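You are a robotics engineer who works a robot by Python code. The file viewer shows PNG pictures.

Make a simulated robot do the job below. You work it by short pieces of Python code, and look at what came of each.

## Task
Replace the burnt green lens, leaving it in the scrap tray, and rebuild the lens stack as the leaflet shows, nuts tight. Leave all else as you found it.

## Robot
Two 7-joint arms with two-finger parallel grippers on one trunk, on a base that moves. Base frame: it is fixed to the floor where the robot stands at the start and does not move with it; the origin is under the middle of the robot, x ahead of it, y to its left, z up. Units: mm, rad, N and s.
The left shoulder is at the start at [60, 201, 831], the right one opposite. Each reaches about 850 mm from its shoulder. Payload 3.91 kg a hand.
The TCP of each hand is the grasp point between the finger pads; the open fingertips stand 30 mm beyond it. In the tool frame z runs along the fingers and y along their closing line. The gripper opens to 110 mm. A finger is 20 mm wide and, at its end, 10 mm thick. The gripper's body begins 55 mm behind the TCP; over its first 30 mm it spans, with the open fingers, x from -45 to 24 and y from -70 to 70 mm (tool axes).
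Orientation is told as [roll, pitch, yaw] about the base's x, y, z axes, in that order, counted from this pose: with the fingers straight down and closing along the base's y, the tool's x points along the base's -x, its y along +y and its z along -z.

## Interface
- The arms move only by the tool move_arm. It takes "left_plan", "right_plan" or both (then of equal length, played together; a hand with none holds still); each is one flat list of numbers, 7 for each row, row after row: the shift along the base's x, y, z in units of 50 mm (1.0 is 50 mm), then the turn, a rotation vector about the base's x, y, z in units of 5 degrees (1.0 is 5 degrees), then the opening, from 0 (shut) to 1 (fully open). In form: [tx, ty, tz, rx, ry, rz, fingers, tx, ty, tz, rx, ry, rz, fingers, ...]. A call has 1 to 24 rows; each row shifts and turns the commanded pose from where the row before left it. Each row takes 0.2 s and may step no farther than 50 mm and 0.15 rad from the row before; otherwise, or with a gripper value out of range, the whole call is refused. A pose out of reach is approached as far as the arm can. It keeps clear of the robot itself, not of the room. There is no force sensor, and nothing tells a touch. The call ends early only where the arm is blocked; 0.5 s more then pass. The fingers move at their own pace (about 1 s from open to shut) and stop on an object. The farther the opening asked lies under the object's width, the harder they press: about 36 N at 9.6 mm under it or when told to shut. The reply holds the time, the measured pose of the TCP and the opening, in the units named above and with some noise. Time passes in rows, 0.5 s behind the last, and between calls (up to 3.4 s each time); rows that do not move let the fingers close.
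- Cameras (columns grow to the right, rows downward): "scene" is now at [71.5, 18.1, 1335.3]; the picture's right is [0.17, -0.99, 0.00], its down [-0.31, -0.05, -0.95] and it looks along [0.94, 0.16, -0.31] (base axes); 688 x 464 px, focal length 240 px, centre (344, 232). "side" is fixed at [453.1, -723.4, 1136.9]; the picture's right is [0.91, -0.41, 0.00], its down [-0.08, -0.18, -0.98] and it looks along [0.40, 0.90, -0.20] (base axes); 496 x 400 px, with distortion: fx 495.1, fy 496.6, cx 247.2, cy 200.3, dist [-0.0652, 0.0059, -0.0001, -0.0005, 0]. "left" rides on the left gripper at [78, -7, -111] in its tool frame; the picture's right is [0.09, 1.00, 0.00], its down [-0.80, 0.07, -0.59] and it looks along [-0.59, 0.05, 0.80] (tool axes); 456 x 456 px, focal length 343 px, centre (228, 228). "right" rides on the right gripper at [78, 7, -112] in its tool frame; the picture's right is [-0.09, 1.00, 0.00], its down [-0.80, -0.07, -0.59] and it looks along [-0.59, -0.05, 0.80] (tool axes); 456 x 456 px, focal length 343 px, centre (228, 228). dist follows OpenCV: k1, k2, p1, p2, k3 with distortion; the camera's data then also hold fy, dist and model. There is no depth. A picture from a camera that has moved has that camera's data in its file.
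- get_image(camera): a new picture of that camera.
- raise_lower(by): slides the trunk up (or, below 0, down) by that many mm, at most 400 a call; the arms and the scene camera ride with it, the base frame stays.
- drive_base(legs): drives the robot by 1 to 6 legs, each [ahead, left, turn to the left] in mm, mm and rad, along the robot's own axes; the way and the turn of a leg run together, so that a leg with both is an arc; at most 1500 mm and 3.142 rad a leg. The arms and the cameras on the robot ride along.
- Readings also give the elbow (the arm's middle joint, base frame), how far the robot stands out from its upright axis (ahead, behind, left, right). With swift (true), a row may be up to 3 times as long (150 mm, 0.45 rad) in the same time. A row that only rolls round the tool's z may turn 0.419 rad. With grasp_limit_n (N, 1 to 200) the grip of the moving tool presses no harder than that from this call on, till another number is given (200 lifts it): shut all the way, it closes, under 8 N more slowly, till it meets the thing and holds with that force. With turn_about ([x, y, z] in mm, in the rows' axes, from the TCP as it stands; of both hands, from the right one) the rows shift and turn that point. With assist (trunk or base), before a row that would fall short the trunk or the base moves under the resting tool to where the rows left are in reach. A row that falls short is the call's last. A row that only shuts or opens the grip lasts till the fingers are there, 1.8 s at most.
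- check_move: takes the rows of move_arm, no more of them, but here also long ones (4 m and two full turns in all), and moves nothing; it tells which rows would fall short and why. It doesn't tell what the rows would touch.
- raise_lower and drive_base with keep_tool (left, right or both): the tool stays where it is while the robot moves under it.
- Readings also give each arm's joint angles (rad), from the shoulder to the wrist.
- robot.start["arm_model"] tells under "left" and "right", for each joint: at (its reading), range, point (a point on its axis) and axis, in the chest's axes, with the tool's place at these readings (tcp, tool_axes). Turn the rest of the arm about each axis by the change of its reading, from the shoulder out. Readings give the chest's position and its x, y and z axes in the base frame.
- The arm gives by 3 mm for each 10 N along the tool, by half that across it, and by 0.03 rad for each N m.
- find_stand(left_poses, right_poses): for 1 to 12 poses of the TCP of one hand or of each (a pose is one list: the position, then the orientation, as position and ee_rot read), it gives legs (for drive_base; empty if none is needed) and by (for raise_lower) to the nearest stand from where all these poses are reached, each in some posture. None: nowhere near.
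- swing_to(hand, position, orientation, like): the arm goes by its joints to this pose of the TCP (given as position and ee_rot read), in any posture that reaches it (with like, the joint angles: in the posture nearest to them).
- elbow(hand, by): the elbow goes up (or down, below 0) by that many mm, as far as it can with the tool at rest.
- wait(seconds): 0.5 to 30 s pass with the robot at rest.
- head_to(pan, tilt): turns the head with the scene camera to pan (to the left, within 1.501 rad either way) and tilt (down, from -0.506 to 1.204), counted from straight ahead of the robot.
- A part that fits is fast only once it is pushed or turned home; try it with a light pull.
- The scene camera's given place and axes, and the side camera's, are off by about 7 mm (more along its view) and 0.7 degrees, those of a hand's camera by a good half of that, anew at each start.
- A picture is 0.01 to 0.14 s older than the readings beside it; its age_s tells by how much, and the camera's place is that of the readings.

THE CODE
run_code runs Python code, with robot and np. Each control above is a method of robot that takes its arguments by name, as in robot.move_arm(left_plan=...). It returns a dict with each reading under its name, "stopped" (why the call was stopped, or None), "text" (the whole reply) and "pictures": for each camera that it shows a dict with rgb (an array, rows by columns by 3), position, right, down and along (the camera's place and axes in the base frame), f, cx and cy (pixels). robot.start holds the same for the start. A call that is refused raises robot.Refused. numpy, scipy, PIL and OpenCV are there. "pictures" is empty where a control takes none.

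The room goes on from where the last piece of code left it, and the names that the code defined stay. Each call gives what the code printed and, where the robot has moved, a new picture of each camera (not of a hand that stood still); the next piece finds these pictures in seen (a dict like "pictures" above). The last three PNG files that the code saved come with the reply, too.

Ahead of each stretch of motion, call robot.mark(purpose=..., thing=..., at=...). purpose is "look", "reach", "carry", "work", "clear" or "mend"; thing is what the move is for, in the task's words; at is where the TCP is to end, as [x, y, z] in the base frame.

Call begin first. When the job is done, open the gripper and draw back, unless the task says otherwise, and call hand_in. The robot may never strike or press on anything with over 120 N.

Request:
begin()

```text
The code runs in /workdir/runs/start0.
time: 0.0
left_position: [341.2, 287.2, 1073.0]
left_ee_rot: [0.0, 0.002, 0.0]
left_width: 109.9
left_joint angles: [-0.077, -0.009, 0.175, 1.215, -0.372, 2.0, 0.106]
left_elbow: [58.1, 320.6, 1148.6]
right_position: [445.7, -18.1, 1019.9]
right_ee_rot: [-0.001, -0.001, -0.002]
right_width: 110.1
right_joint angles: [-0.541, 0.572, 0.265, 0.937, -0.408, 1.88, 0.703]
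right_elbow: [215.3, -210.6, 1130.1]
trunk travel left (down, up): [-275.0, 315.0]
robot x, y, heading: [0.2, 1.5, 0.004]
stands out: [498.0, 287.0, 386.0, 296.0]
chest position: [1.2, 1.2, 831.6]
chest axes: [[1.0, 0.0, -0.0014], [0.0, 1.0, -0.0006], [0.0014, 0.0006, 1.0]]
head pan, tilt: [0.173, 0.318]
at 0 s; pictures: scene, right, left, side
```

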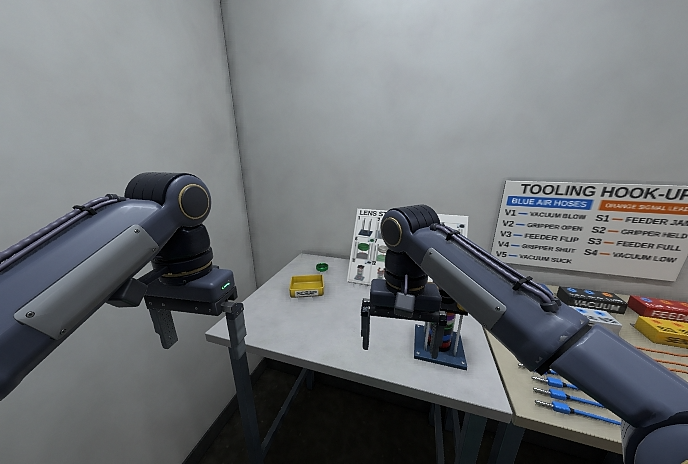

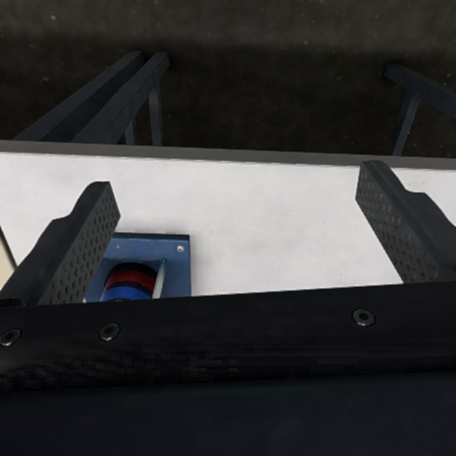

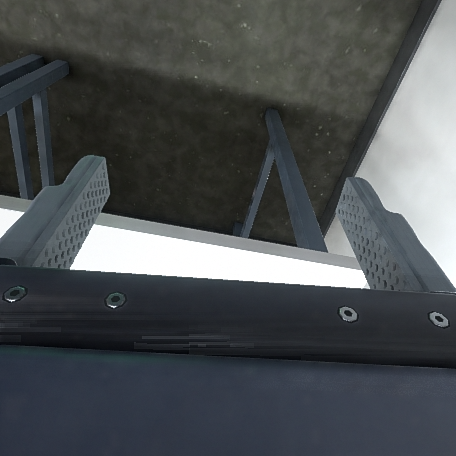

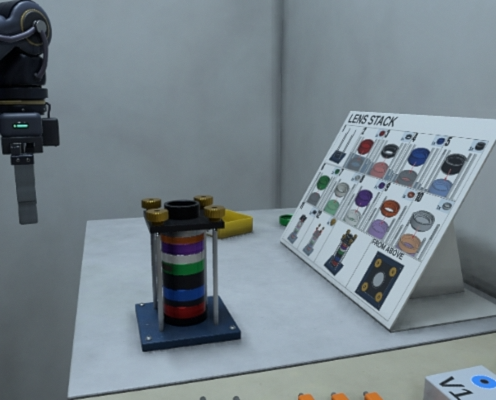

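```python
from PIL import Image
import cv2, json
print(robot.start.keys())
P=robot.start['pictures']
for k,v in P.items():
    print(k,{a:(b if a!='rgb' else b.shape) for a,b in v.items()})
def up(img,box,s,name):
    im=Image.fromarray(img).crop(box)
    im=im.resize((int(im.width*s),int(im.height*s)),Image.BICUBIC)
    im.save(name)
up(P['side']['rgb'],(270,100,496,340),5,'a.png')
up(P['side']['rgb'],(110,170,300,370),5,'b.png')
up(P['scene']['rgb'],(270,190,510,400),5,'c.png')
print(robot.start['arm_model'])
print([m for m in dir(robot) if not m.startswith('_')])
```

```text
dict_keys(['stopped', 'text', 'time', 'left_position', 'left_ee_rot', 'left_width', 'left_joint angles', 'left_elbow', 'right_position', 'right_ee_rot', 'right_width', 'right_joint angles', 'right_elbow', 'trunk travel left (down, up)', 'robot x, y, heading', 'stands out', 'chest position', 'chest axes', 'head pan, tilt', 'pictures', 'arm_model'])
scene {'position': array([  71.5,   18.1, 1335.3]), 'right': array([ 1.712e-01, -9.852e-01,  4.000e-04]), 'down': array([-0.3086, -0.054 , -0.9497]), 'along': array([ 0.9357,  0.1624, -0.3133]), 'f': 240.3, 'cx': 344.0, 'cy': 232.0, 'age_s': 0.034, 'rgb': (464, 688, 3)}
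right {'position': array([ 367. ,   -9.5, 1130.6]), 'right': array([0.0888, 0.996 , 0.0014]), 'down': array([ 0.8009, -0.0722,  0.5943]), 'along': array([ 0.5922, -0.0517, -0.8042]), 'f': 343.1, 'cx': 228.0, 'cy': 228.0, 'age_s': 0.036, 'rgb': (456, 456, 3)}
left {'position': array([ 262.6,  281.3, 1183.9]), 'right': array([-0.0881,  0.9961,  0.0011]), 'down': array([0.8006, 0.0701, 0.5951]), 'along': array([ 0.5928,  0.0533, -0.8036]), 'f': 343.1, 'cx': 228.0, 'cy': 228.0, 'age_s': 0.046, 'rgb': (456, 456, 3)}
side {'position': array([ 453.1, -723.4, 1136.9]), 'right': array([ 0.913, -0.408,  0.   ]), 'down': array([-0.0796, -0.178 , -0.9808]), 'along': array([ 0.4002,  0.8955, -0.195 ]), 'f': 495.1, 'cx': 247.2, 'cy': 200.3, 'fy': 496.6, 'dist': array([-0.0652,  0.0059, -0.0001, -0.0005,  0.    ]), 'model': 'radial', 'age_s': 0.039, 'rgb': (400, 496, 3)}
{'left': {'at': [-0.07749, -0.00942, 0.17523, 1.21388, -0.3721, 2.00015, 0.10716], 'range': [[-2.25147, 2.25147], [-1.46608, 2.05949], [-2.56563, 2.56563], [0.03491, 2.6529], [-2.86234, 2.86234], [-2.00713, 2.00713], [-3.00197, 3.00197]], 'point': [[59.0, 145.8, -150.8], [58.8, 200.9, 0.4], [57.7, 235.7, 95.7], [55.1, 316.8, 317.9], [145.3, 307.1, 359.6], [337.0, 286.4, 448.3], [337.1, 286.5, 378.3]], 'axis': [[-0.0014, 0.3423, 0.9396], [0.078, 0.9368, -0.3412], [0.0108, -0.343, -0.9393], [0.2506, 0.9103, -0.3295], [-0.9033, 0.0974, -0.4179], [0.1068, 0.9943, 0.0009], [-0.0019, -0.0007, 1.0]], 'slides': [False, False, False, False, False, False, False], 'tcp': [337.3, 286.5, 243.3], 'tool_axes': [[-1.0, -0.0001, -0.0019], [-0.0001, 1.0, 0.0007], [0.0019, 0.0007, -1.0]]}, 'right': {'at': [-0.54088, 0.57212, 0.26459, 0.93777, -0.40876, 1.88024, 0.70302], 'range': [[-2.25147, 2.25147], [-1.46608, 2.05949], [-2.56563, 2.56563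], [0.03491, 2.6529], [-2.86234, 2.86234], [-2.00713, 2.00713], [-3.00197, 3.00197]], 'point': [[59.0, -146.7, -151.0], [58.8, -201.9, 0.2], [105.7, -204.7, 90.0], [215.2, -211.1, 299.7], [287.8, -149.7, 330.3], [441.9, -19.2, 395.4], [442.1, -19.2, 325.4]], 'axis': [[0.0014, 0.3435, -0.9392], [-0.5153, 0.8051, 0.2937], [0.4628, -0.0271, 0.8861], [-0.686, 0.6221, 0.3773], [0.7265, 0.6149, 0.307], [-0.6458, 0.7635, -0.001], [0.0025, 0.0009, -1.0]], 'slides': [False, False, False, False, False, False, False], 'tcp': [442.4, -19.1, 190.4], 'tool_axes': [[-1.0, 0.0009, -0.0025], [0.0009, 1.0, 0.0009], [0.0025, 0.0009, -1.0]]}}
['Refused', 'start']
at 0 s; pictures: a.png, b.png, c.png
```

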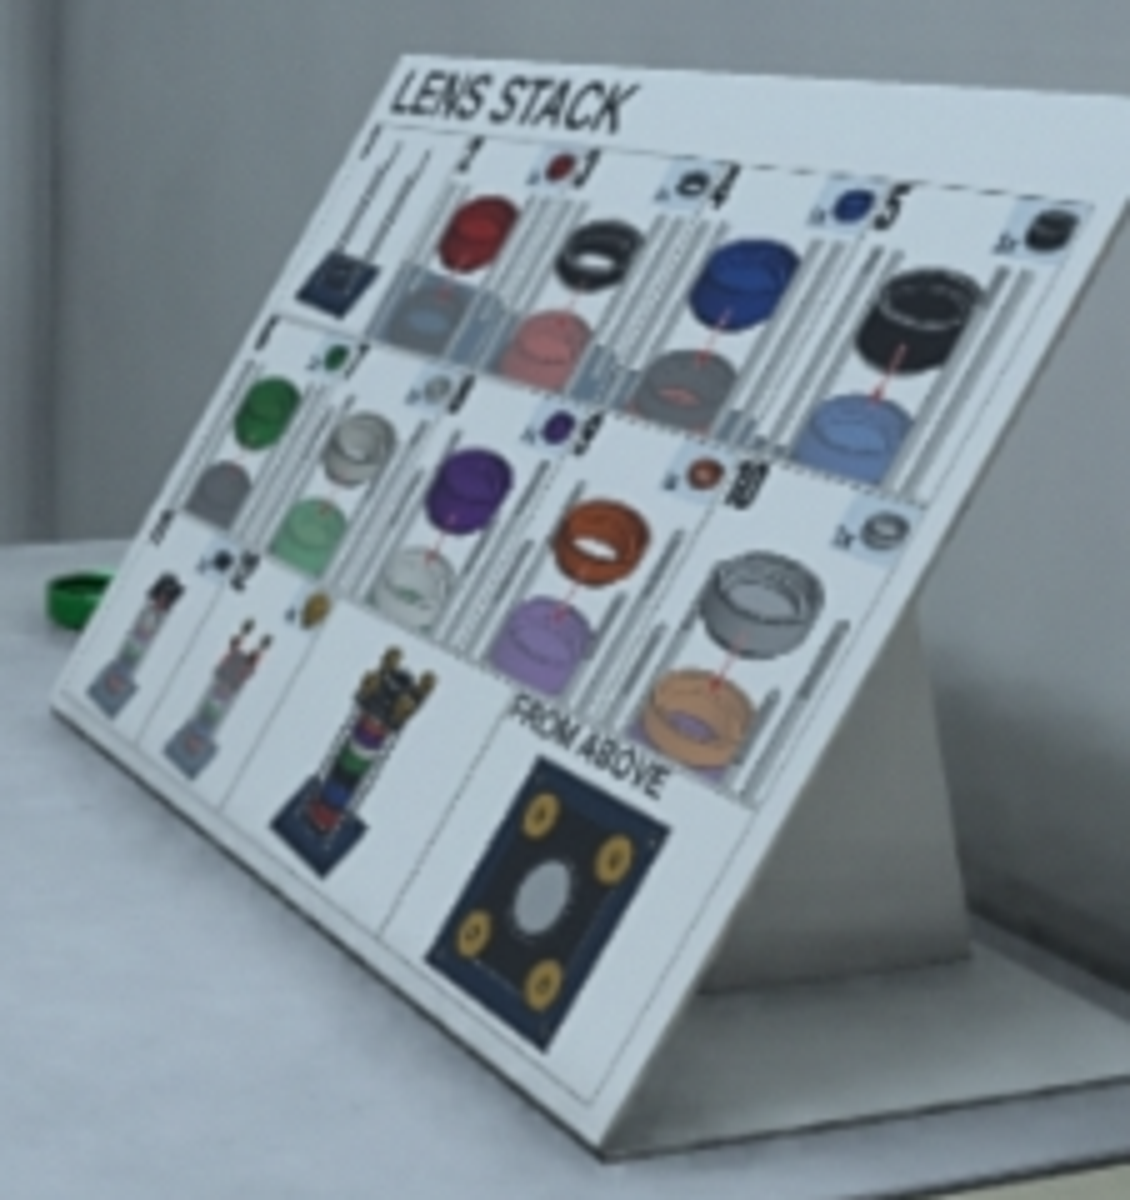

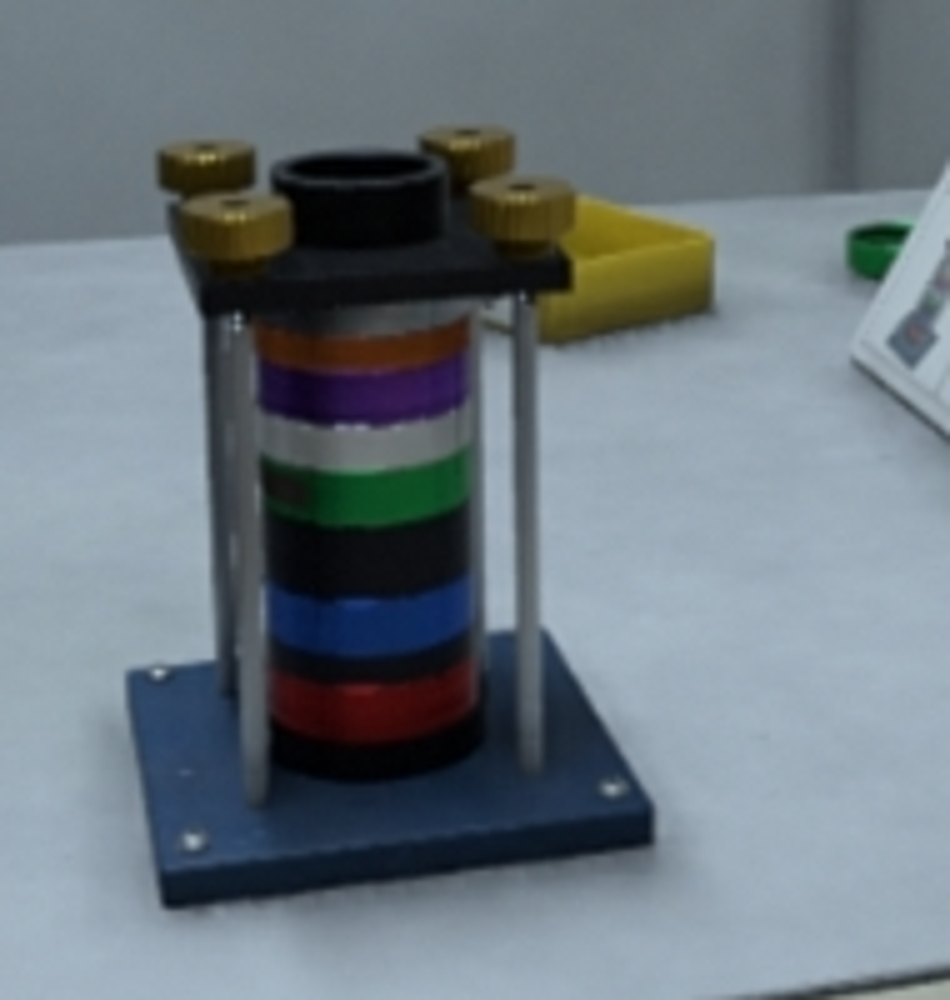

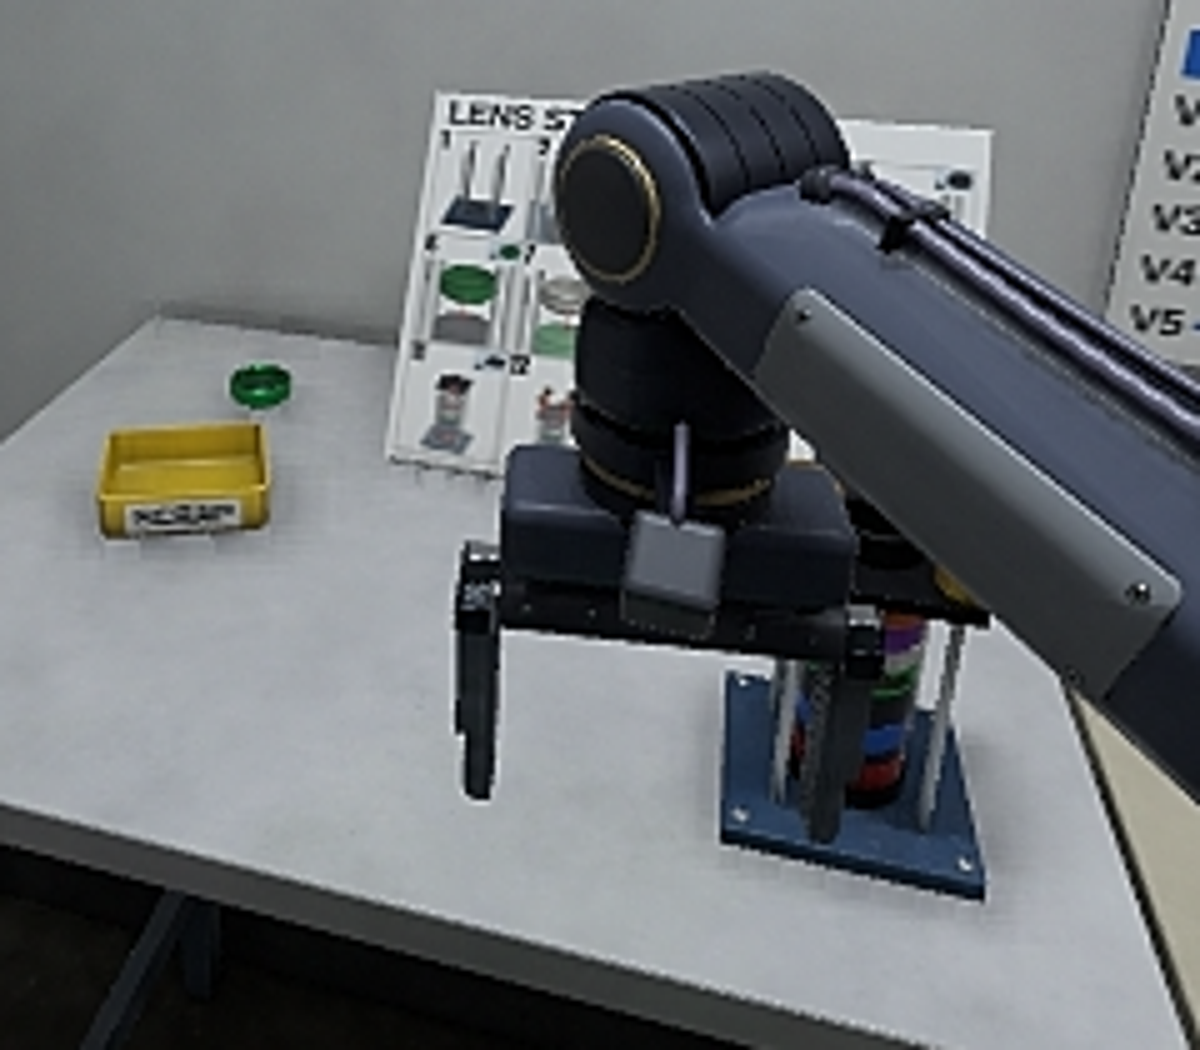

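```python
from scipy.spatial.transform import Rotation as Rot
from scipy.optimize import least_squares
np.set_printoptions(precision=2,suppress=True,linewidth=150)
def camR(c):
    R=np.array([c['right'],c['down'],c['along']],float)
    u,s,vt=np.linalg.svd(R); return u@vt
def ray(c,u,v):
    x=(u-c['cx'])/c['f']; y=(v-c['cy'])/c.get('fy',c['f'])
    if 'dist' in c:
        p=cv2.undistortPoints(np.array([[[x,y]]],float),np.eye(3),np.array(c['dist'],float))[0,0]; x,y=p
    d=camR(c).T@np.array([x,y,1.]); return np.array(c['position'],float),d/np.linalg.norm(d)
def proj(c,X):
    X=np.atleast_2d(np.array(X,float)); q=(X-c['position'])@camR(c).T
    x=q[:,0]/q[:,2]; y=q[:,1]/q[:,2]
    if 'dist' in c:
        k1,k2,p1,p2,k3=c['dist']; r2=x*x+y*y; k=1+k1*r2+k2*r2**2+k3*r2**3
        x,y=x*k+2*p1*x*y+p2*(r2+2*x*x), y*k+p1*(r2+2*y*y)+2*p2*x*y
    return np.stack([x*c['f']+c['cx'],y*c.get('fy',c['f'])+c['cy']],1)
def tri(obs):
    A=np.zeros((3,3));b=np.zeros(3)
    for c,u,v in obs:
        o,d=ray(c,u,v); M=np.eye(3)-np.outer(d,d); A+=M; b+=M@o
    X=np.linalg.solve(A,b)
    return X,[np.round(proj(c,X)[0]-[u,v],1) for c,u,v in obs]
def onz(c,u,v,z):
    o,d=ray(c,u,v); return o+d*(z-o[2])/d[2]
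def avg(cam,n=6):
    ims=[];
    for i in range(n):
        r=robot.get_image(camera=cam); c=r['pictures'][cam]; ims.append(c['rgb'].astype(float))
    c=dict(c); c['rgb']=np.clip(np.mean(ims,0)+.5,0,255).astype(np.uint8); return c
from PIL import ImageDraw
def zoom(c,box,s,name,pts=None,grid=10,gamma=1.0,lines=None):
    img=c['rgb'] if isinstance(c,dict) else c
    if gamma!=1: img=(255*(img/255.)**gamma).astype(np.uint8)
    im=Image.fromarray(img).crop(box); im=im.resize((int(im.width*s),int(im.height*s)),Image.BICUBIC)
    d=ImageDraw.Draw(im)
    f=lambda u,v:((u-box[0]+.5)*s,(v-box[1]+.5)*s)
    if grid:
        for u in range((box[0]//grid+1)*grid,box[2],grid):
            x=f(u,0)[0]; d.line([x,0,x,8],fill=(255,255,0)); d.text((x+2,8),str(u),fill=(255,255,0))
        for v in range((box[1]//grid+1)*grid,box[3],grid):
            y=f(0,v)[1]; d.line([0,y,8,y],fill=(255,255,0)); d.text((10,y-4),str(v),fill=(255,255,0))
    if pts is not None:
        for u,v in pts:
            x,y=f(u,v); d.ellipse([x-1.5,y-1.5,x+1.5,y+1.5],fill=(255,0,255))
    if lines is not None:
        for L in lines:
            d.line([f(u,v) for u,v in L],fill=(0,255,255),width=1)
    if name: im.save(name)
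    return im
S0=avg('side');C0=avg('scene');R0=avg('right')
print(robot.get_image(camera='side')['text'])
zoom(S0,(125,185,255,360),7,'a.png',gamma=.7)
zoom(C0,(400,280,490,380),11,'b.png',gamma=.7)
zoom(R0,(70,210,220,320),7,'c.png',gamma=.7)
```

```text
taken
at 0 s; pictures: a.png, b.png, c.png
```

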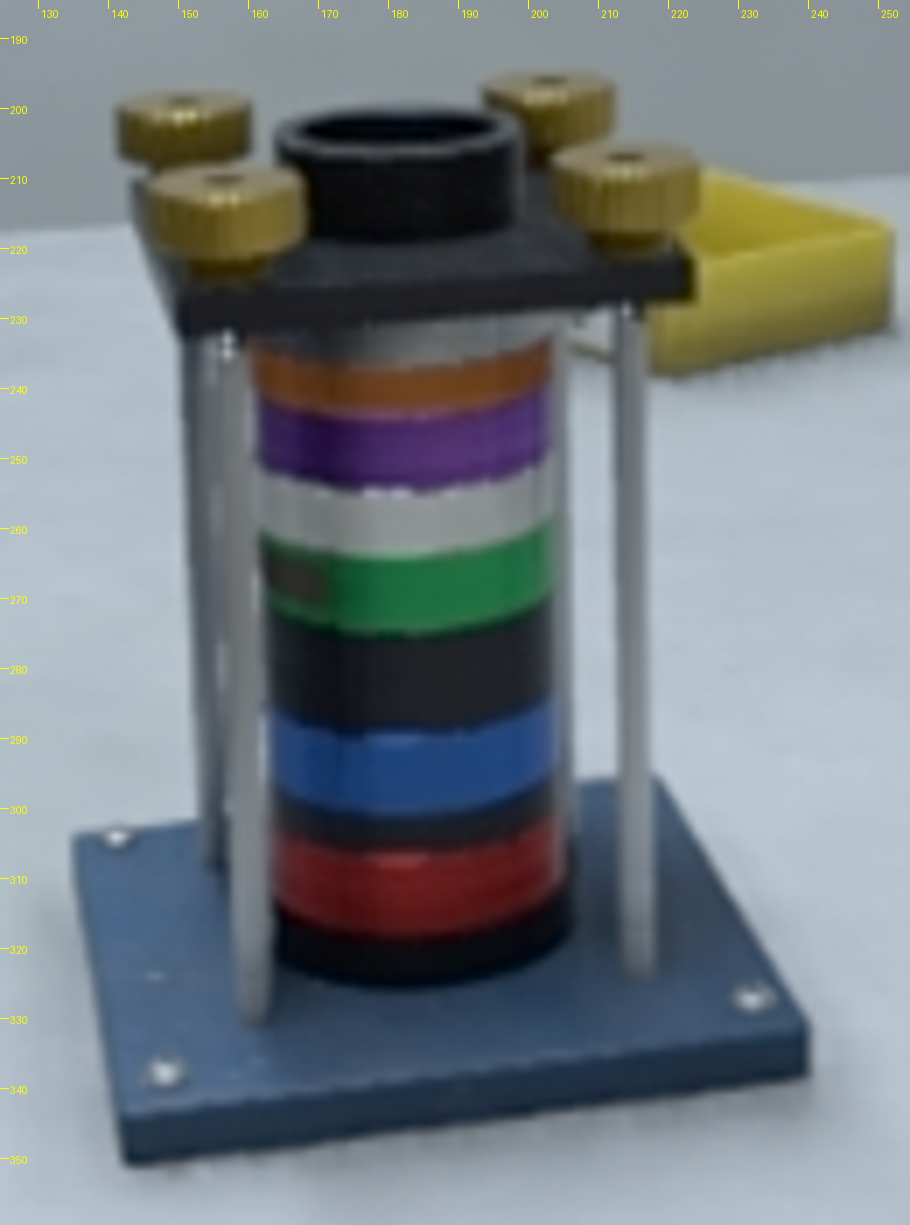

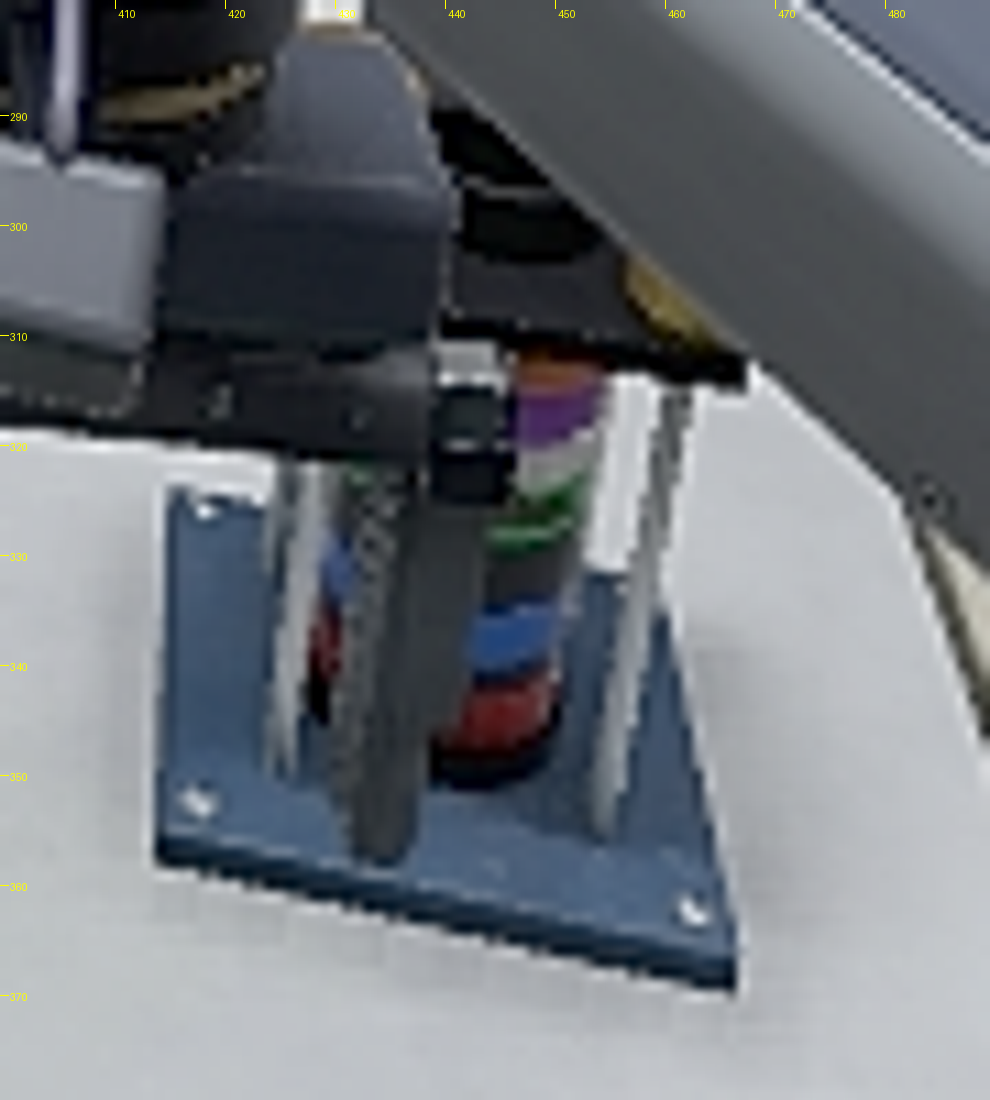

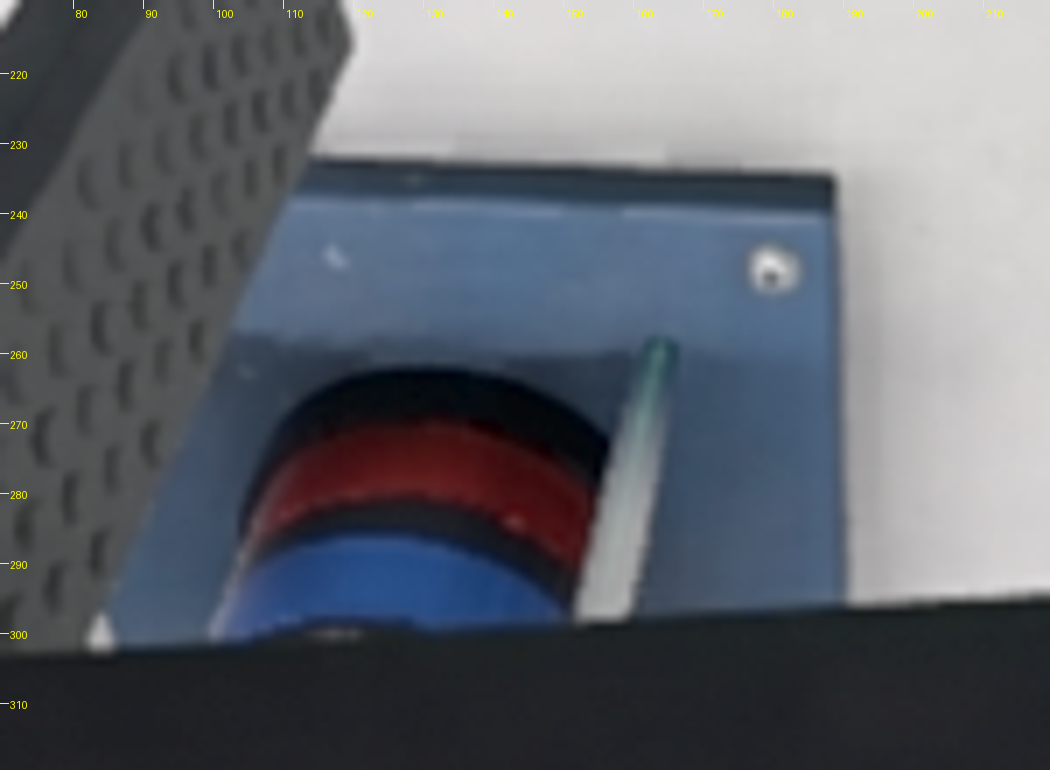

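```python
print('screw NL',tri([(C0,417.5,352.3),(S0,141.3,304),(R0,180,248)]))
print('screw NL',tri([(C0,417.5,352.3),(S0,141.3,304)]))
print('screw NL',tri([(S0,141.3,304),(R0,180,248)]))
print('screw NR',tri([(C0,462.5,362.3),(S0,148.2,337.5)]))
print('corner NR bottom',tri([(C0,466.5,369.8),(S0,142.3,351)]))
print('corner NL top',tri([(C0,414,355),(S0,135,303.7),(R0,188.5,239.7)]))
print('rod NR foot',tri([(C0,454.3,355),(S0,160.7,329.7)]))
print('rod NL foot',tri([(C0,425,349),(S0,155,308.5),(R0,163.5,260)]))
print('plate NR bottom',tri([(C0,467.3,315),(S0,150.3,232.7)]))
zoom(C0,(280,245,370,310),11,'a.png',gamma=.8)
zoom(S0,(200,195,310,250),10,'b.png',gamma=.8)
zoom(C0,(190,190,540,450),3,'c.png',grid=20)
```

```text
screw NL (array([579.98, -79.39, 862.12]), [array([-1.2, -2.7]), array([-0.3,  1.2]), array([-2.7, -4.1])])
screw NL (array([577.52, -81.5 , 861.81]), [array([-0.3, -1.7]), array([-1.7,  2.3])])
screw NL (array([582.11, -77.07, 863.89]), [array([ 0.8, -0.8]), array([-0.3, -1.5])])
screw NR (array([ 563.62, -183.78,  862.16]), [array([-0.4, -1.6]), array([-1.9,  2.4])])
corner NR bottom (array([ 554.24, -191.71,  850.62]), [array([-0.5, -1.6]), array([-1.9,  2.4])])
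corner NL top (array([572.61, -70.02, 859.62]), [array([-1.4, -2.8]), array([-0.6,  1.6]), array([-2.9, -3.7])])
rod NR foot (array([ 582.55, -169.99,  862.59]), [array([-0.3, -1.4]), array([-1.6,  2.2])])
rod NL foot (array([594.66, -99.53, 861.45]), [array([-1.3, -2.5]), array([-0.1,  1. ]), array([-2.8, -4.2])])
plate NR bottom (array([ 573.31, -178.94,  988.06]), [array([-0.2, -1.4]), array([-1.4,  2.2])])
at 0 s; pictures: a.png, b.png, c.png
```

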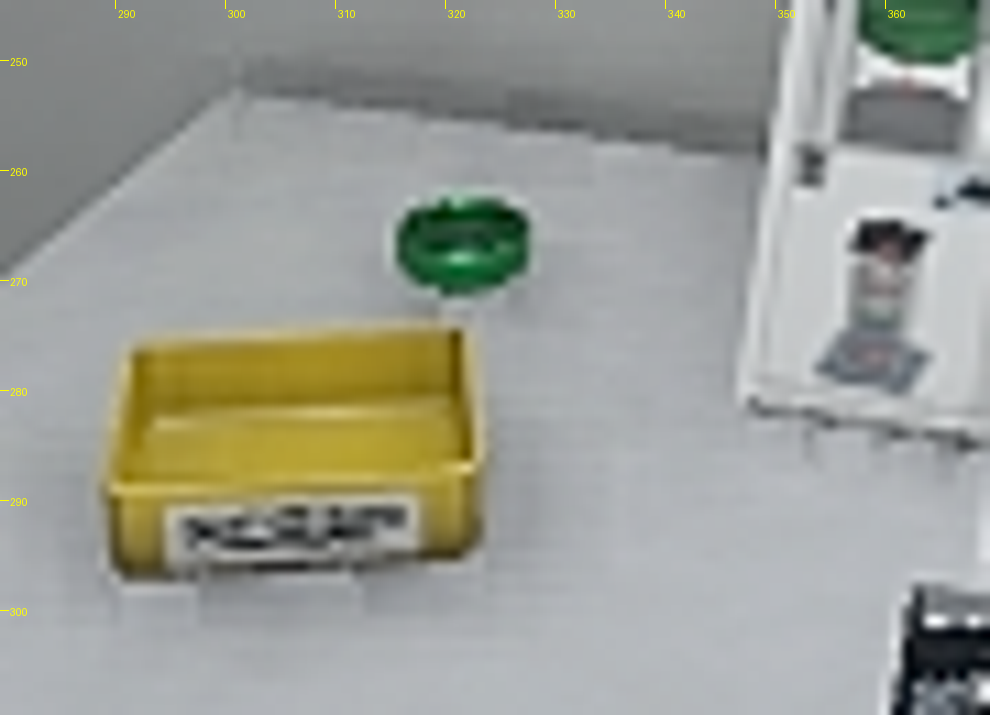

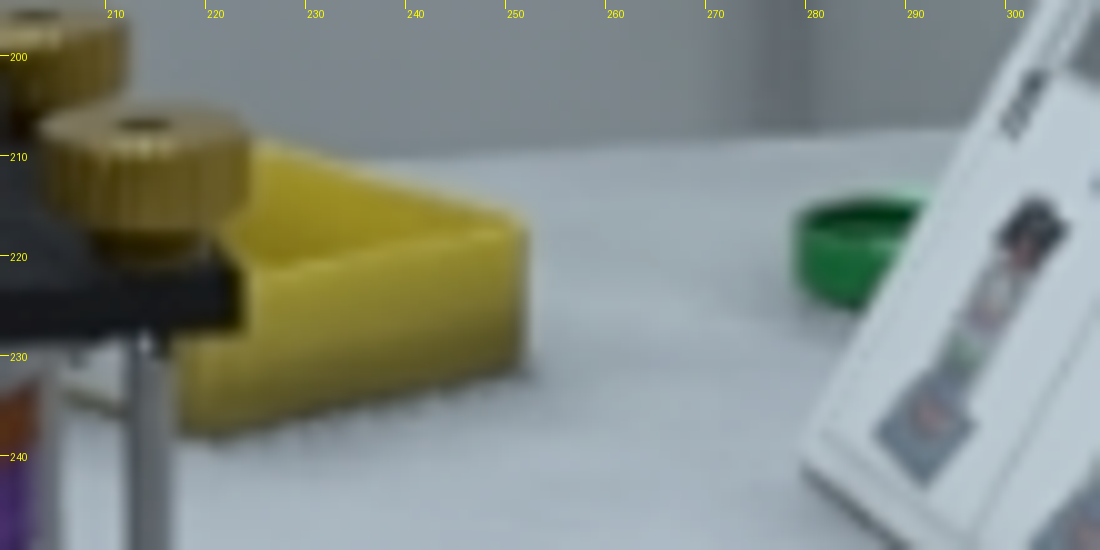

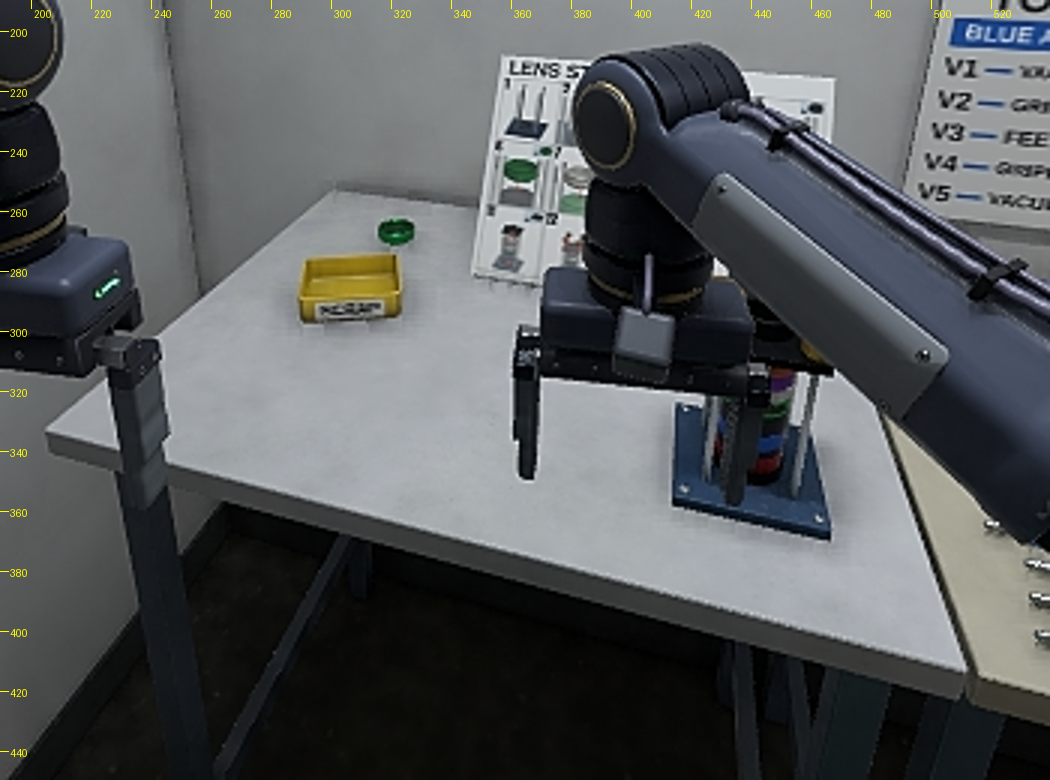

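```python
for n,(u,v),z in [('spare',(321.7,266.8),858),('trayNL',(289.5,297),850),('trayNR',(323,295),850),('trayFL top',(291,276),880),('trayFR top',(322,274),880),
  ('table NL',(204,333),850),('table NR',(511,413),850),('table FL',(301,253),850),('leaf L',(347,281),850),('table R',(484,329),850)]:
    print(n,onz(C0,u,v,z))
print(tri([(C0,323,295),(S0,219,238.5)]))
print(tri([(C0,322,274),(S0,251.5,217)]))
print(tri([(C0,321.7,265),(S0,288,216)]))
print(tri([(C0,347,281),(S0,280,241)]))
print('leaf R',onz(S0,391,332,850), 'leaf top L',tri([(C0,357,209),(S0,350.5,111)]))
for n,(u,v) in dict(NR=(156.7,210),FR=(214,207),FL=(203,196),NL=(150.7,198.7)).items():
    print(n,onz(S0,u,v,1014))
for n,(u,v) in dict(NR=(160.7,329.7),FR=(215.5,323.5),NL=(155,308.5),sNR=(148.2,337.5),sFR=(232,327),sNL=(141.3,304)).items():
    print(n,onz(S0,u,v,860))
print(robot.find_stand(right_poses=[[625,-140,1020,0,0,0],[625,-140,950,0,0,0],[600,0,875,0,0,0]]))
print(robot.find_stand(right_poses=[[625,-140,1020,0,0,0],[625,-140,950,0,0,0],[600,0,875,0,0,0]],left_poses=[[960,260,875,0,0,0]]))
```

```text
spare [997.93 278.57 858.  ]
trayNL [763.7  334.06 850.  ]
trayNR [796.31 220.38 850.  ]
trayFL top [857.72 363.69 880.  ]
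trayFR top [894.19 249.11 880.  ]
table NL [552.42 504.13 850.  ]
table NR [ 459.52 -247.58  850.  ]
table FL [1146.63  427.08  850.  ]
leaf L [909.06 151.28 850.  ]
table R [ 706.24 -283.91  850.  ]
(array([807.71, 222.93, 849.23]), [array([ 0.1, -1.6]), array([-1.3,  2.4])])
(array([896.33, 249.21, 883.23]), [array([ 0.1, -1. ]), array([-0.8,  1.6])])
(array([1005.12,  279.69,  868.14]), [array([ 0.1, -1. ]), array([-0.8,  1.7])])
(array([916.73, 152.21, 850.61]), [array([ 0.1, -1.1]), array([-0.9,  1.9])])
leaf R [ 858.43 -267.29  850.  ] leaf top L (array([1068.3 ,  134.02, 1113.51]), [array([ 0.3, -1.3]), array([-0.9,  2.6])])
NR [ 585.88 -168.71 1014.  ]
FR [ 652.52 -180.14 1014.  ]
FL [ 663.54 -108.25 1014.  ]
NL [ 595.39  -98.25 1014.  ]
NR [ 587.1  -159.73  860.  ]
FR [ 655.82 -170.48  860.  ]
NL [596.25 -93.12 860.  ]
sNR [ 567.96 -174.3   860.  ]
sFR [ 671.27 -188.36  860.  ]
sNL [582.31 -70.24 860.  ]
{'stopped': None, 'text': 'legs: [[150.0, 0.0, 0.0]]\nby: 100.0', 'legs': [[150.0, 0.0, 0.0]], 'by': 100.0, 'pictures': {}}
{'stopped': None, 'text': 'legs: [[450.0, 150.0, 0.0]]\nby: 0.0', 'legs': [[450.0, 150.0, 0.0]], 'by': 0.0, 'pictures': {}}
at 0 s; pictures: scene, side
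```

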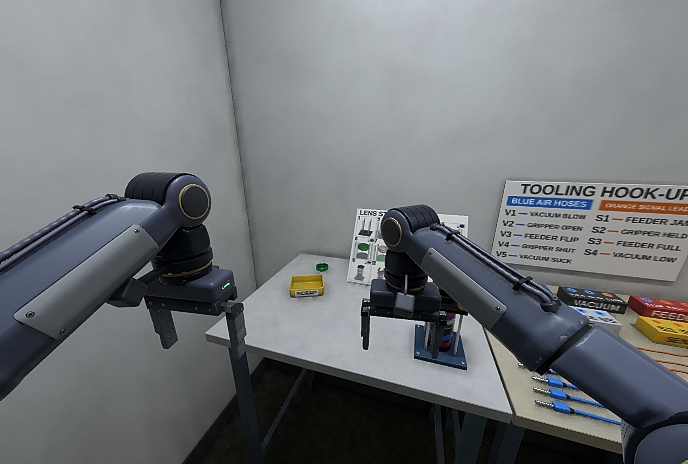

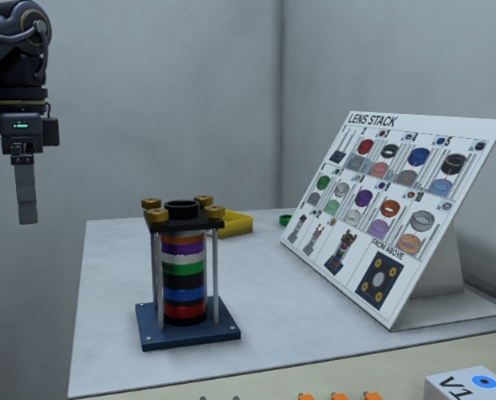

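```python
AM=robot.start['arm_model']
def fk(side,q):
    m=AM[side]; R=np.eye(3); t=np.zeros(3); pts=[]
    for i in range(7):
        a=np.array(m['axis'][i]); a/=np.linalg.norm(a); p=np.array(m['point'][i])
        pts.append(R@p+t)
        Ri=Rot.from_rotvec(a*(q[i]-m['at'][i])).as_matrix(); ti=p-Ri@p
        t=R@ti+t; R=R@Ri
    return R@np.array(m['tcp'])+t, R@np.array(m['tool_axes']).T, np.array(pts)
RD=np.diag([-1.,1,-1])
def Rtool(rpy): return Rot.from_euler('xyz',rpy).as_matrix()@RD
def ik(side,p,R,q0,w=0.02):
    m=AM[side]; rg=np.array(m['range'])
    def f(q):
        P_,R_,_=fk(side,q)
        return np.r_[(P_-p)/10,Rot.from_matrix(R_@R.T).as_rotvec()*20,w*(q-q0)]
    s=least_squares(f,np.clip(q0,rg[:,0]+1e-3,rg[:,1]-1e-3),bounds=(rg[:,0],rg[:,1]))
    return s.x,np.linalg.norm(s.fun[:6])
def tryst(bx,by,h,dz):
    Rb=Rot.from_euler('z',h).as_matrix(); c=np.array([bx,by,831.6+dz])
    print('stand',bx,by,h,dz)
    for side,n,p,yaw in [('right','nutNR',[586,-169,1035],-.145),('right','nutNR hi',[586,-169,1110],-.145),('right','nutFL',[663,-108,1035],-.145),('right','table',[600,20,882],-.145),('right','table2',[760,-150,882],-.145),
                     ('left','spare',[1000,279,882],-.145),('left','spare hi',[1000,279,950],-.145),('left','tray',[830,292,890],-.145),('left','stack',[625,-140,965],-.145),('left','stackhi',[625,-140,1070],-.145)]:
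        q0=np.array(AM[side]['at'])
        q,e=ik(side,Rb.T@(np.array(p)-c),Rb.T@Rtool([0,0,yaw]),q0)
        el=Rb@fk(side,q)[2][3]+c
        print('  ',side,n,q,'err %.2f'%e,'elbow',el.round())
tryst(310,100,-.123,200)
tryst(310,100,-.123,300)
tryst(300,60,0,250)
for L in ([[1000,279,882,0,0,-.145],[625,-140,965,0,0,-.145],[625,-140,1070,0,0,-.145]],[[1000,279,882,0,0,-.145]]):
    print(robot.find_stand(right_poses=[[586,-169,1035,0,0,-.145],[586,-169,1100,0,0,-.145],[663,-108,1035,0,0,-.145],[620,0,882,0,0,-.145]],left_poses=L)['text'])
zoom(C0,(190,320,560,464),3,'a.png',grid=20,gamma=.45)
zoom(P['left'],(0,0,456,300),2.5,'b.png',grid=20,gamma=.6)
zoom(R0,(0,0,456,200),2.5,'c.png',grid=20,gamma=.5)
```

```text
stand 310 100 -0.123 200
   right nutNR [-0.27 -0.09 -0.09  2.1  -0.38  1.23  0.34] err 0.00 elbow [ 298. -226. 1345.]
   right nutNR hi [-0.33 -0.15 -0.06  1.9  -0.35  1.49  0.35] err 0.00 elbow [ 281. -231. 1340.]
   right nutFL [-0.25  0.18  0.09  1.89 -0.37  1.21  0.52] err 0.00 elbow [ 391. -214. 1349.]
   right table [-0.5   0.56  0.13  2.21 -0.59  0.67  1.16] err 0.00 elbow [ 497. -145. 1331.]
   right table2 [ 0.02  0.64  0.12  1.73 -0.55  0.88  0.48] err 0.00 elbow [ 532. -229. 1285.]
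   left spare [ 0.1   1.11  0.11  0.71 -0.46  1.33  0.04] err 0.00 elbow [ 702.  335. 1162.]
   left spare hi [ 0.06  1.06  0.12  0.62 -0.45  1.48  0.02] err 0.00 elbow [ 693.  329. 1183.]
   left tray [ 0.13  0.62  0.09  1.65 -0.51  0.92  0.24] err 0.00 elbow [ 599.  385. 1283.]
   left stack [-0.88  0.95  0.17  1.34 -0.35  1.18  1.16] err 0.00 elbow [ 551.  139. 1289.]
   left stackhi [-0.91  0.87  0.21  1.14 -0.33  1.47  1.13] err 0.00 elbow [ 536.  157. 1307.]
stand 310 100 -0.123 300
   right nutNR [-0.11  0.09 -0.08  2.28 -0.47  0.84  0.38] err 0.00 elbow [ 361. -223. 1449.]
   right nutNR hi [-0.23 -0.06 -0.1   2.15 -0.39  1.13  0.34] err 0.00 elbow [ 309. -225. 1447.]
   right nutFL [-0.15  0.35  0.09  2.05 -0.49  0.89  0.6 ] err 0.00 elbow [ 445. -214. 1436.]
   right table [-0.71  0.9  -0.22  2.22 -0.5   0.26  1.08] err 0.00 elbow [ 553.  -43. 1389.]
   right table2 [ 0.07  0.86  0.07  1.73 -0.69  0.66  0.58] err 0.00 elbow [ 586. -230. 1333.]
   left spare [ 0.15  1.27  0.1   0.72 -0.48  1.16  0.05] err 0.00 elbow [ 719.  334. 1211.]
   left spare hi [ 0.12  1.16  0.11  0.73 -0.47  1.27  0.05] err 0.00 elbow [ 708.  335. 1248.]
   left tray [ 0.17  0.82  0.03  1.66 -0.6   0.7   0.3 ] err 0.00 elbow [ 650.  379. 1334.]
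   left stack [-0.88  1.1   0.1   1.43 -0.36  0.94  1.18] err 0.00 elbow [ 563.  104. 1355.]
   left stackhi [-0.88  0.95  0.17  1.33 -0.35  1.19  1.16] err 0.00 elbow [ 550.  140. 1390.]
stand 300 60 0 250
   right nutNR [-0.23 -0.08 -0.1   2.26 -0.41  1.05  0.5 ] err 0.00 elbow [ 333. -263. 1396.]
   right nutNR hi [-0.32 -0.18 -0.07  2.09 -0.36  1.34  0.5 ] err 0.00 elbow [ 301. -274. 1388.]
   right nutFL [-0.22  0.21  0.06  2.03 -0.41  1.04  0.66] err 0.00 elbow [ 429. -241. 1397.]
   right table [-0.62  0.72 -0.06  2.22 -0.59  0.47  1.28] err 0.00 elbow [ 540. -108. 1365.]
   right table2 [ 0.05  0.7   0.05  1.81 -0.6   0.72  0.61] err 0.00 elbow [ 575. -242. 1321.]
   left spare [ 0.04  1.4   0.11  0.32 -0.47  1.43 -0.1 ] err 0.00 elbow [ 692.  294. 1132.]
   left spare hi [ 0.    1.35  0.11  0.23 -0.46  1.58 -0.12] err 0.00 elbow [ 688.  287. 1154.]
   left tray [ 0.12  0.81  0.11  1.52 -0.56  0.89  0.18] err 0.00 elbow [ 601.  369. 1292.]
   left stack [-0.88  1.01  0.17  1.44 -0.38  1.04  1.1 ] err 0.00 elbow [ 539.  115. 1328.]
   left stackhi [-0.9   0.88  0.23  1.3  -0.35  1.31  1.07] err 0.00 elbow [ 521.  143. 1354.]
legs: [[375.0, 75.0, 0.0], [0.0, 0.0, -0.262]]
by: 300.0
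legs: [[375.0, 75.0, 0.0], [0.0, 0.0, -0.262]]
by: 300.0
at 0 s; pictures: scene, side, a.png, b.png, c.png
```

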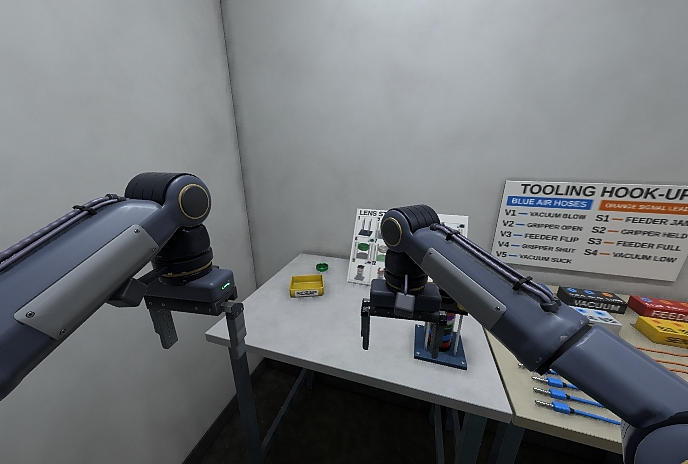

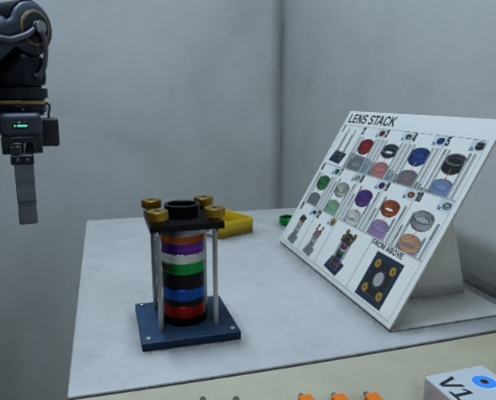

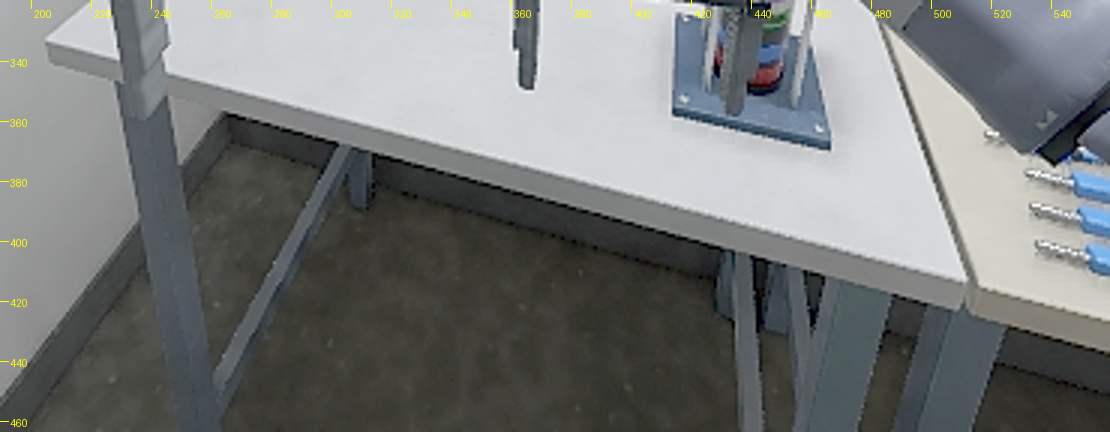

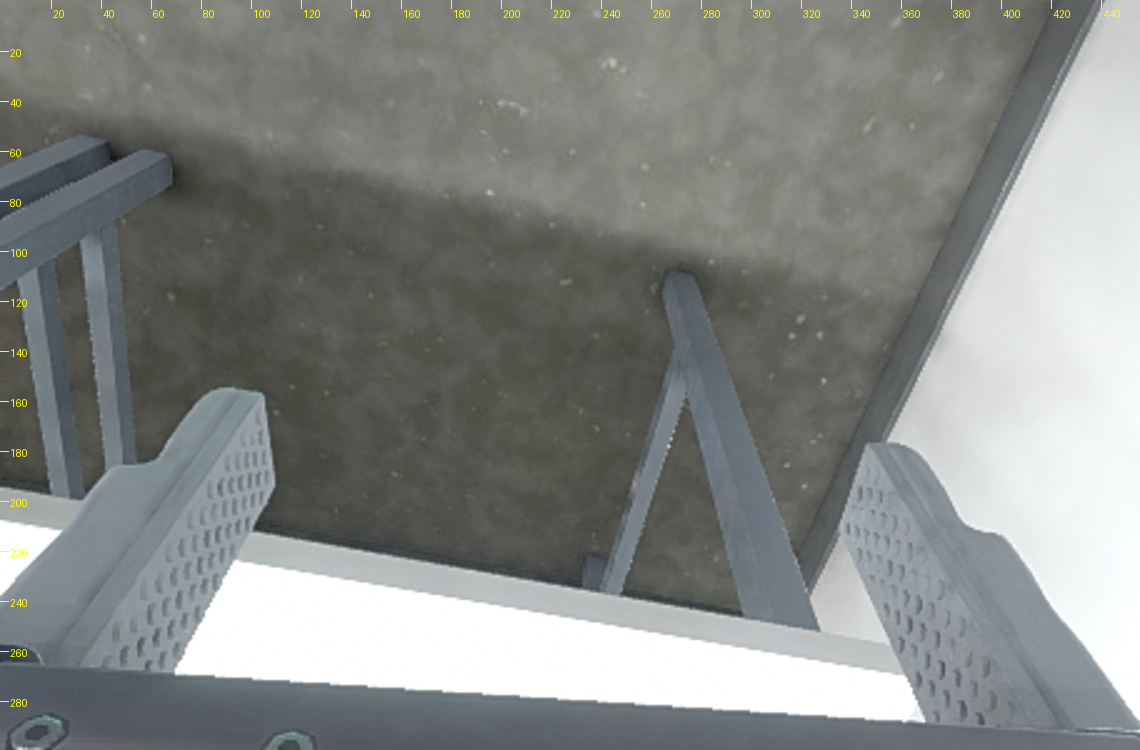

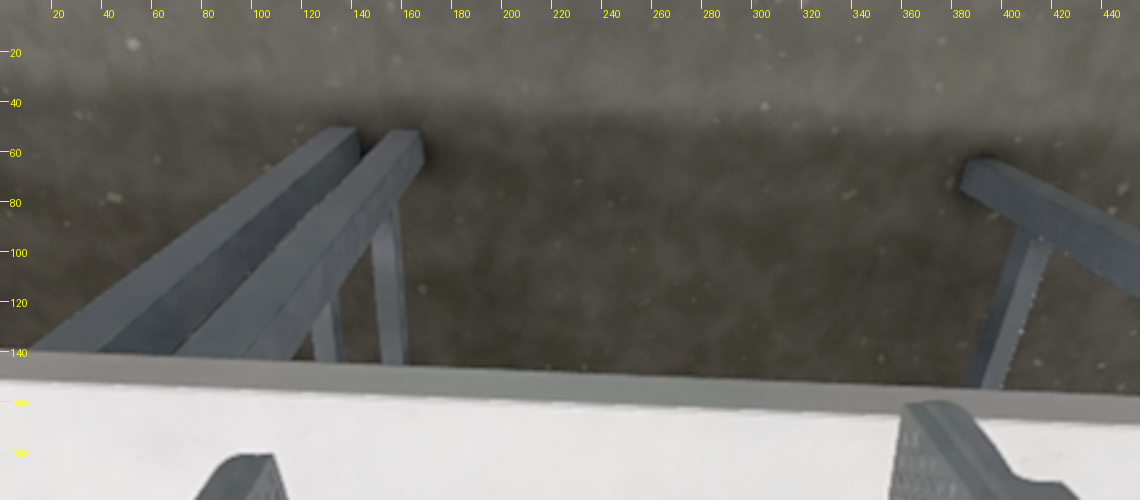

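```python
print('legs',onz(R0,168,52,0),onz(R0,388,62,0),onz(P['left'],68,62,0),onz(P['left'],265,108,0))
robot.mark(purpose='reach',thing='lens stack',at=[446,-18,1220])
r=robot.raise_lower(by=200); print(r['text'])
robot.mark(purpose='look',thing='lens stack',at=[446,-18,1220])
r=robot.head_to(pan=0.0,tilt=0.9); print(r['text'])
```

```text
legs [ 535.93 -201.94    0.  ] [621.93 454.46   0.  ] [ 529.82 -201.27    0.  ] [617.49 440.69   0.  ]
time: 3.0
left_position: [340.1, 288.6, 1272.4]
left_ee_rot: [-0.002, 0.002, 0.0]
left_width: 109.9
left_joint angles: [-0.063, -0.01, 0.188, 1.215, -0.37, 2.0, 0.106]
left_elbow: [56.1, 319.3, 1349.2]
right_position: [445.9, -18.0, 1219.0]
right_ee_rot: [-0.003, 0.001, -0.002]
right_width: 110.1
right_joint angles: [-0.541, 0.572, 0.264, 0.937, -0.408, 1.881, 0.702]
right_elbow: [218.5, -209.3, 1332.0]
trunk travel left (down, up): [-475.0, 115.0]
robot x, y, heading: [0.2, 1.5, 0.004]
stands out: [499.0, 287.0, 386.0, 296.0]
chest position: [1.4, 1.5, 1030.3]
chest axes: [[1.0, 0.0, -0.0015], [0.0, 1.0, -0.0007], [0.0015, 0.0007, 1.0]]
head pan, tilt: [0.173, 0.318]
time: 4.4
left_position: [340.1, 288.6, 1272.7]
left_ee_rot: [-0.002, 0.002, 0.0]
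left_width: 109.9
left_joint angles: [-0.063, -0.01, 0.188, 1.215, -0.372, 2.0, 0.106]
left_elbow: [56.5, 317.3, 1345.7]
right_position: [446.2, -17.7, 1219.1]
right_ee_rot: [-0.003, 0.001, -0.002]
right_width: 110.1
right_joint angles: [-0.541, 0.572, 0.264, 0.937, -0.408, 1.883, 0.703]
right_elbow: [218.5, -209.3, 1332.0]
trunk travel left (down, up): [-475.0, 115.0]
robot x, y, heading: [0.2, 1.5, 0.004]
stands out: [498.0, 287.0, 386.0, 296.0]
chest position: [1.3, 1.5, 1030.4]
chest axes: [[1.0, 0.0, -0.0015], [0.0, 1.0, -0.0006], [0.0015, 0.0006, 1.0]]
head pan, tilt: [0.0, 0.899]
at 4 s; pictures: scene, right, left, side
```

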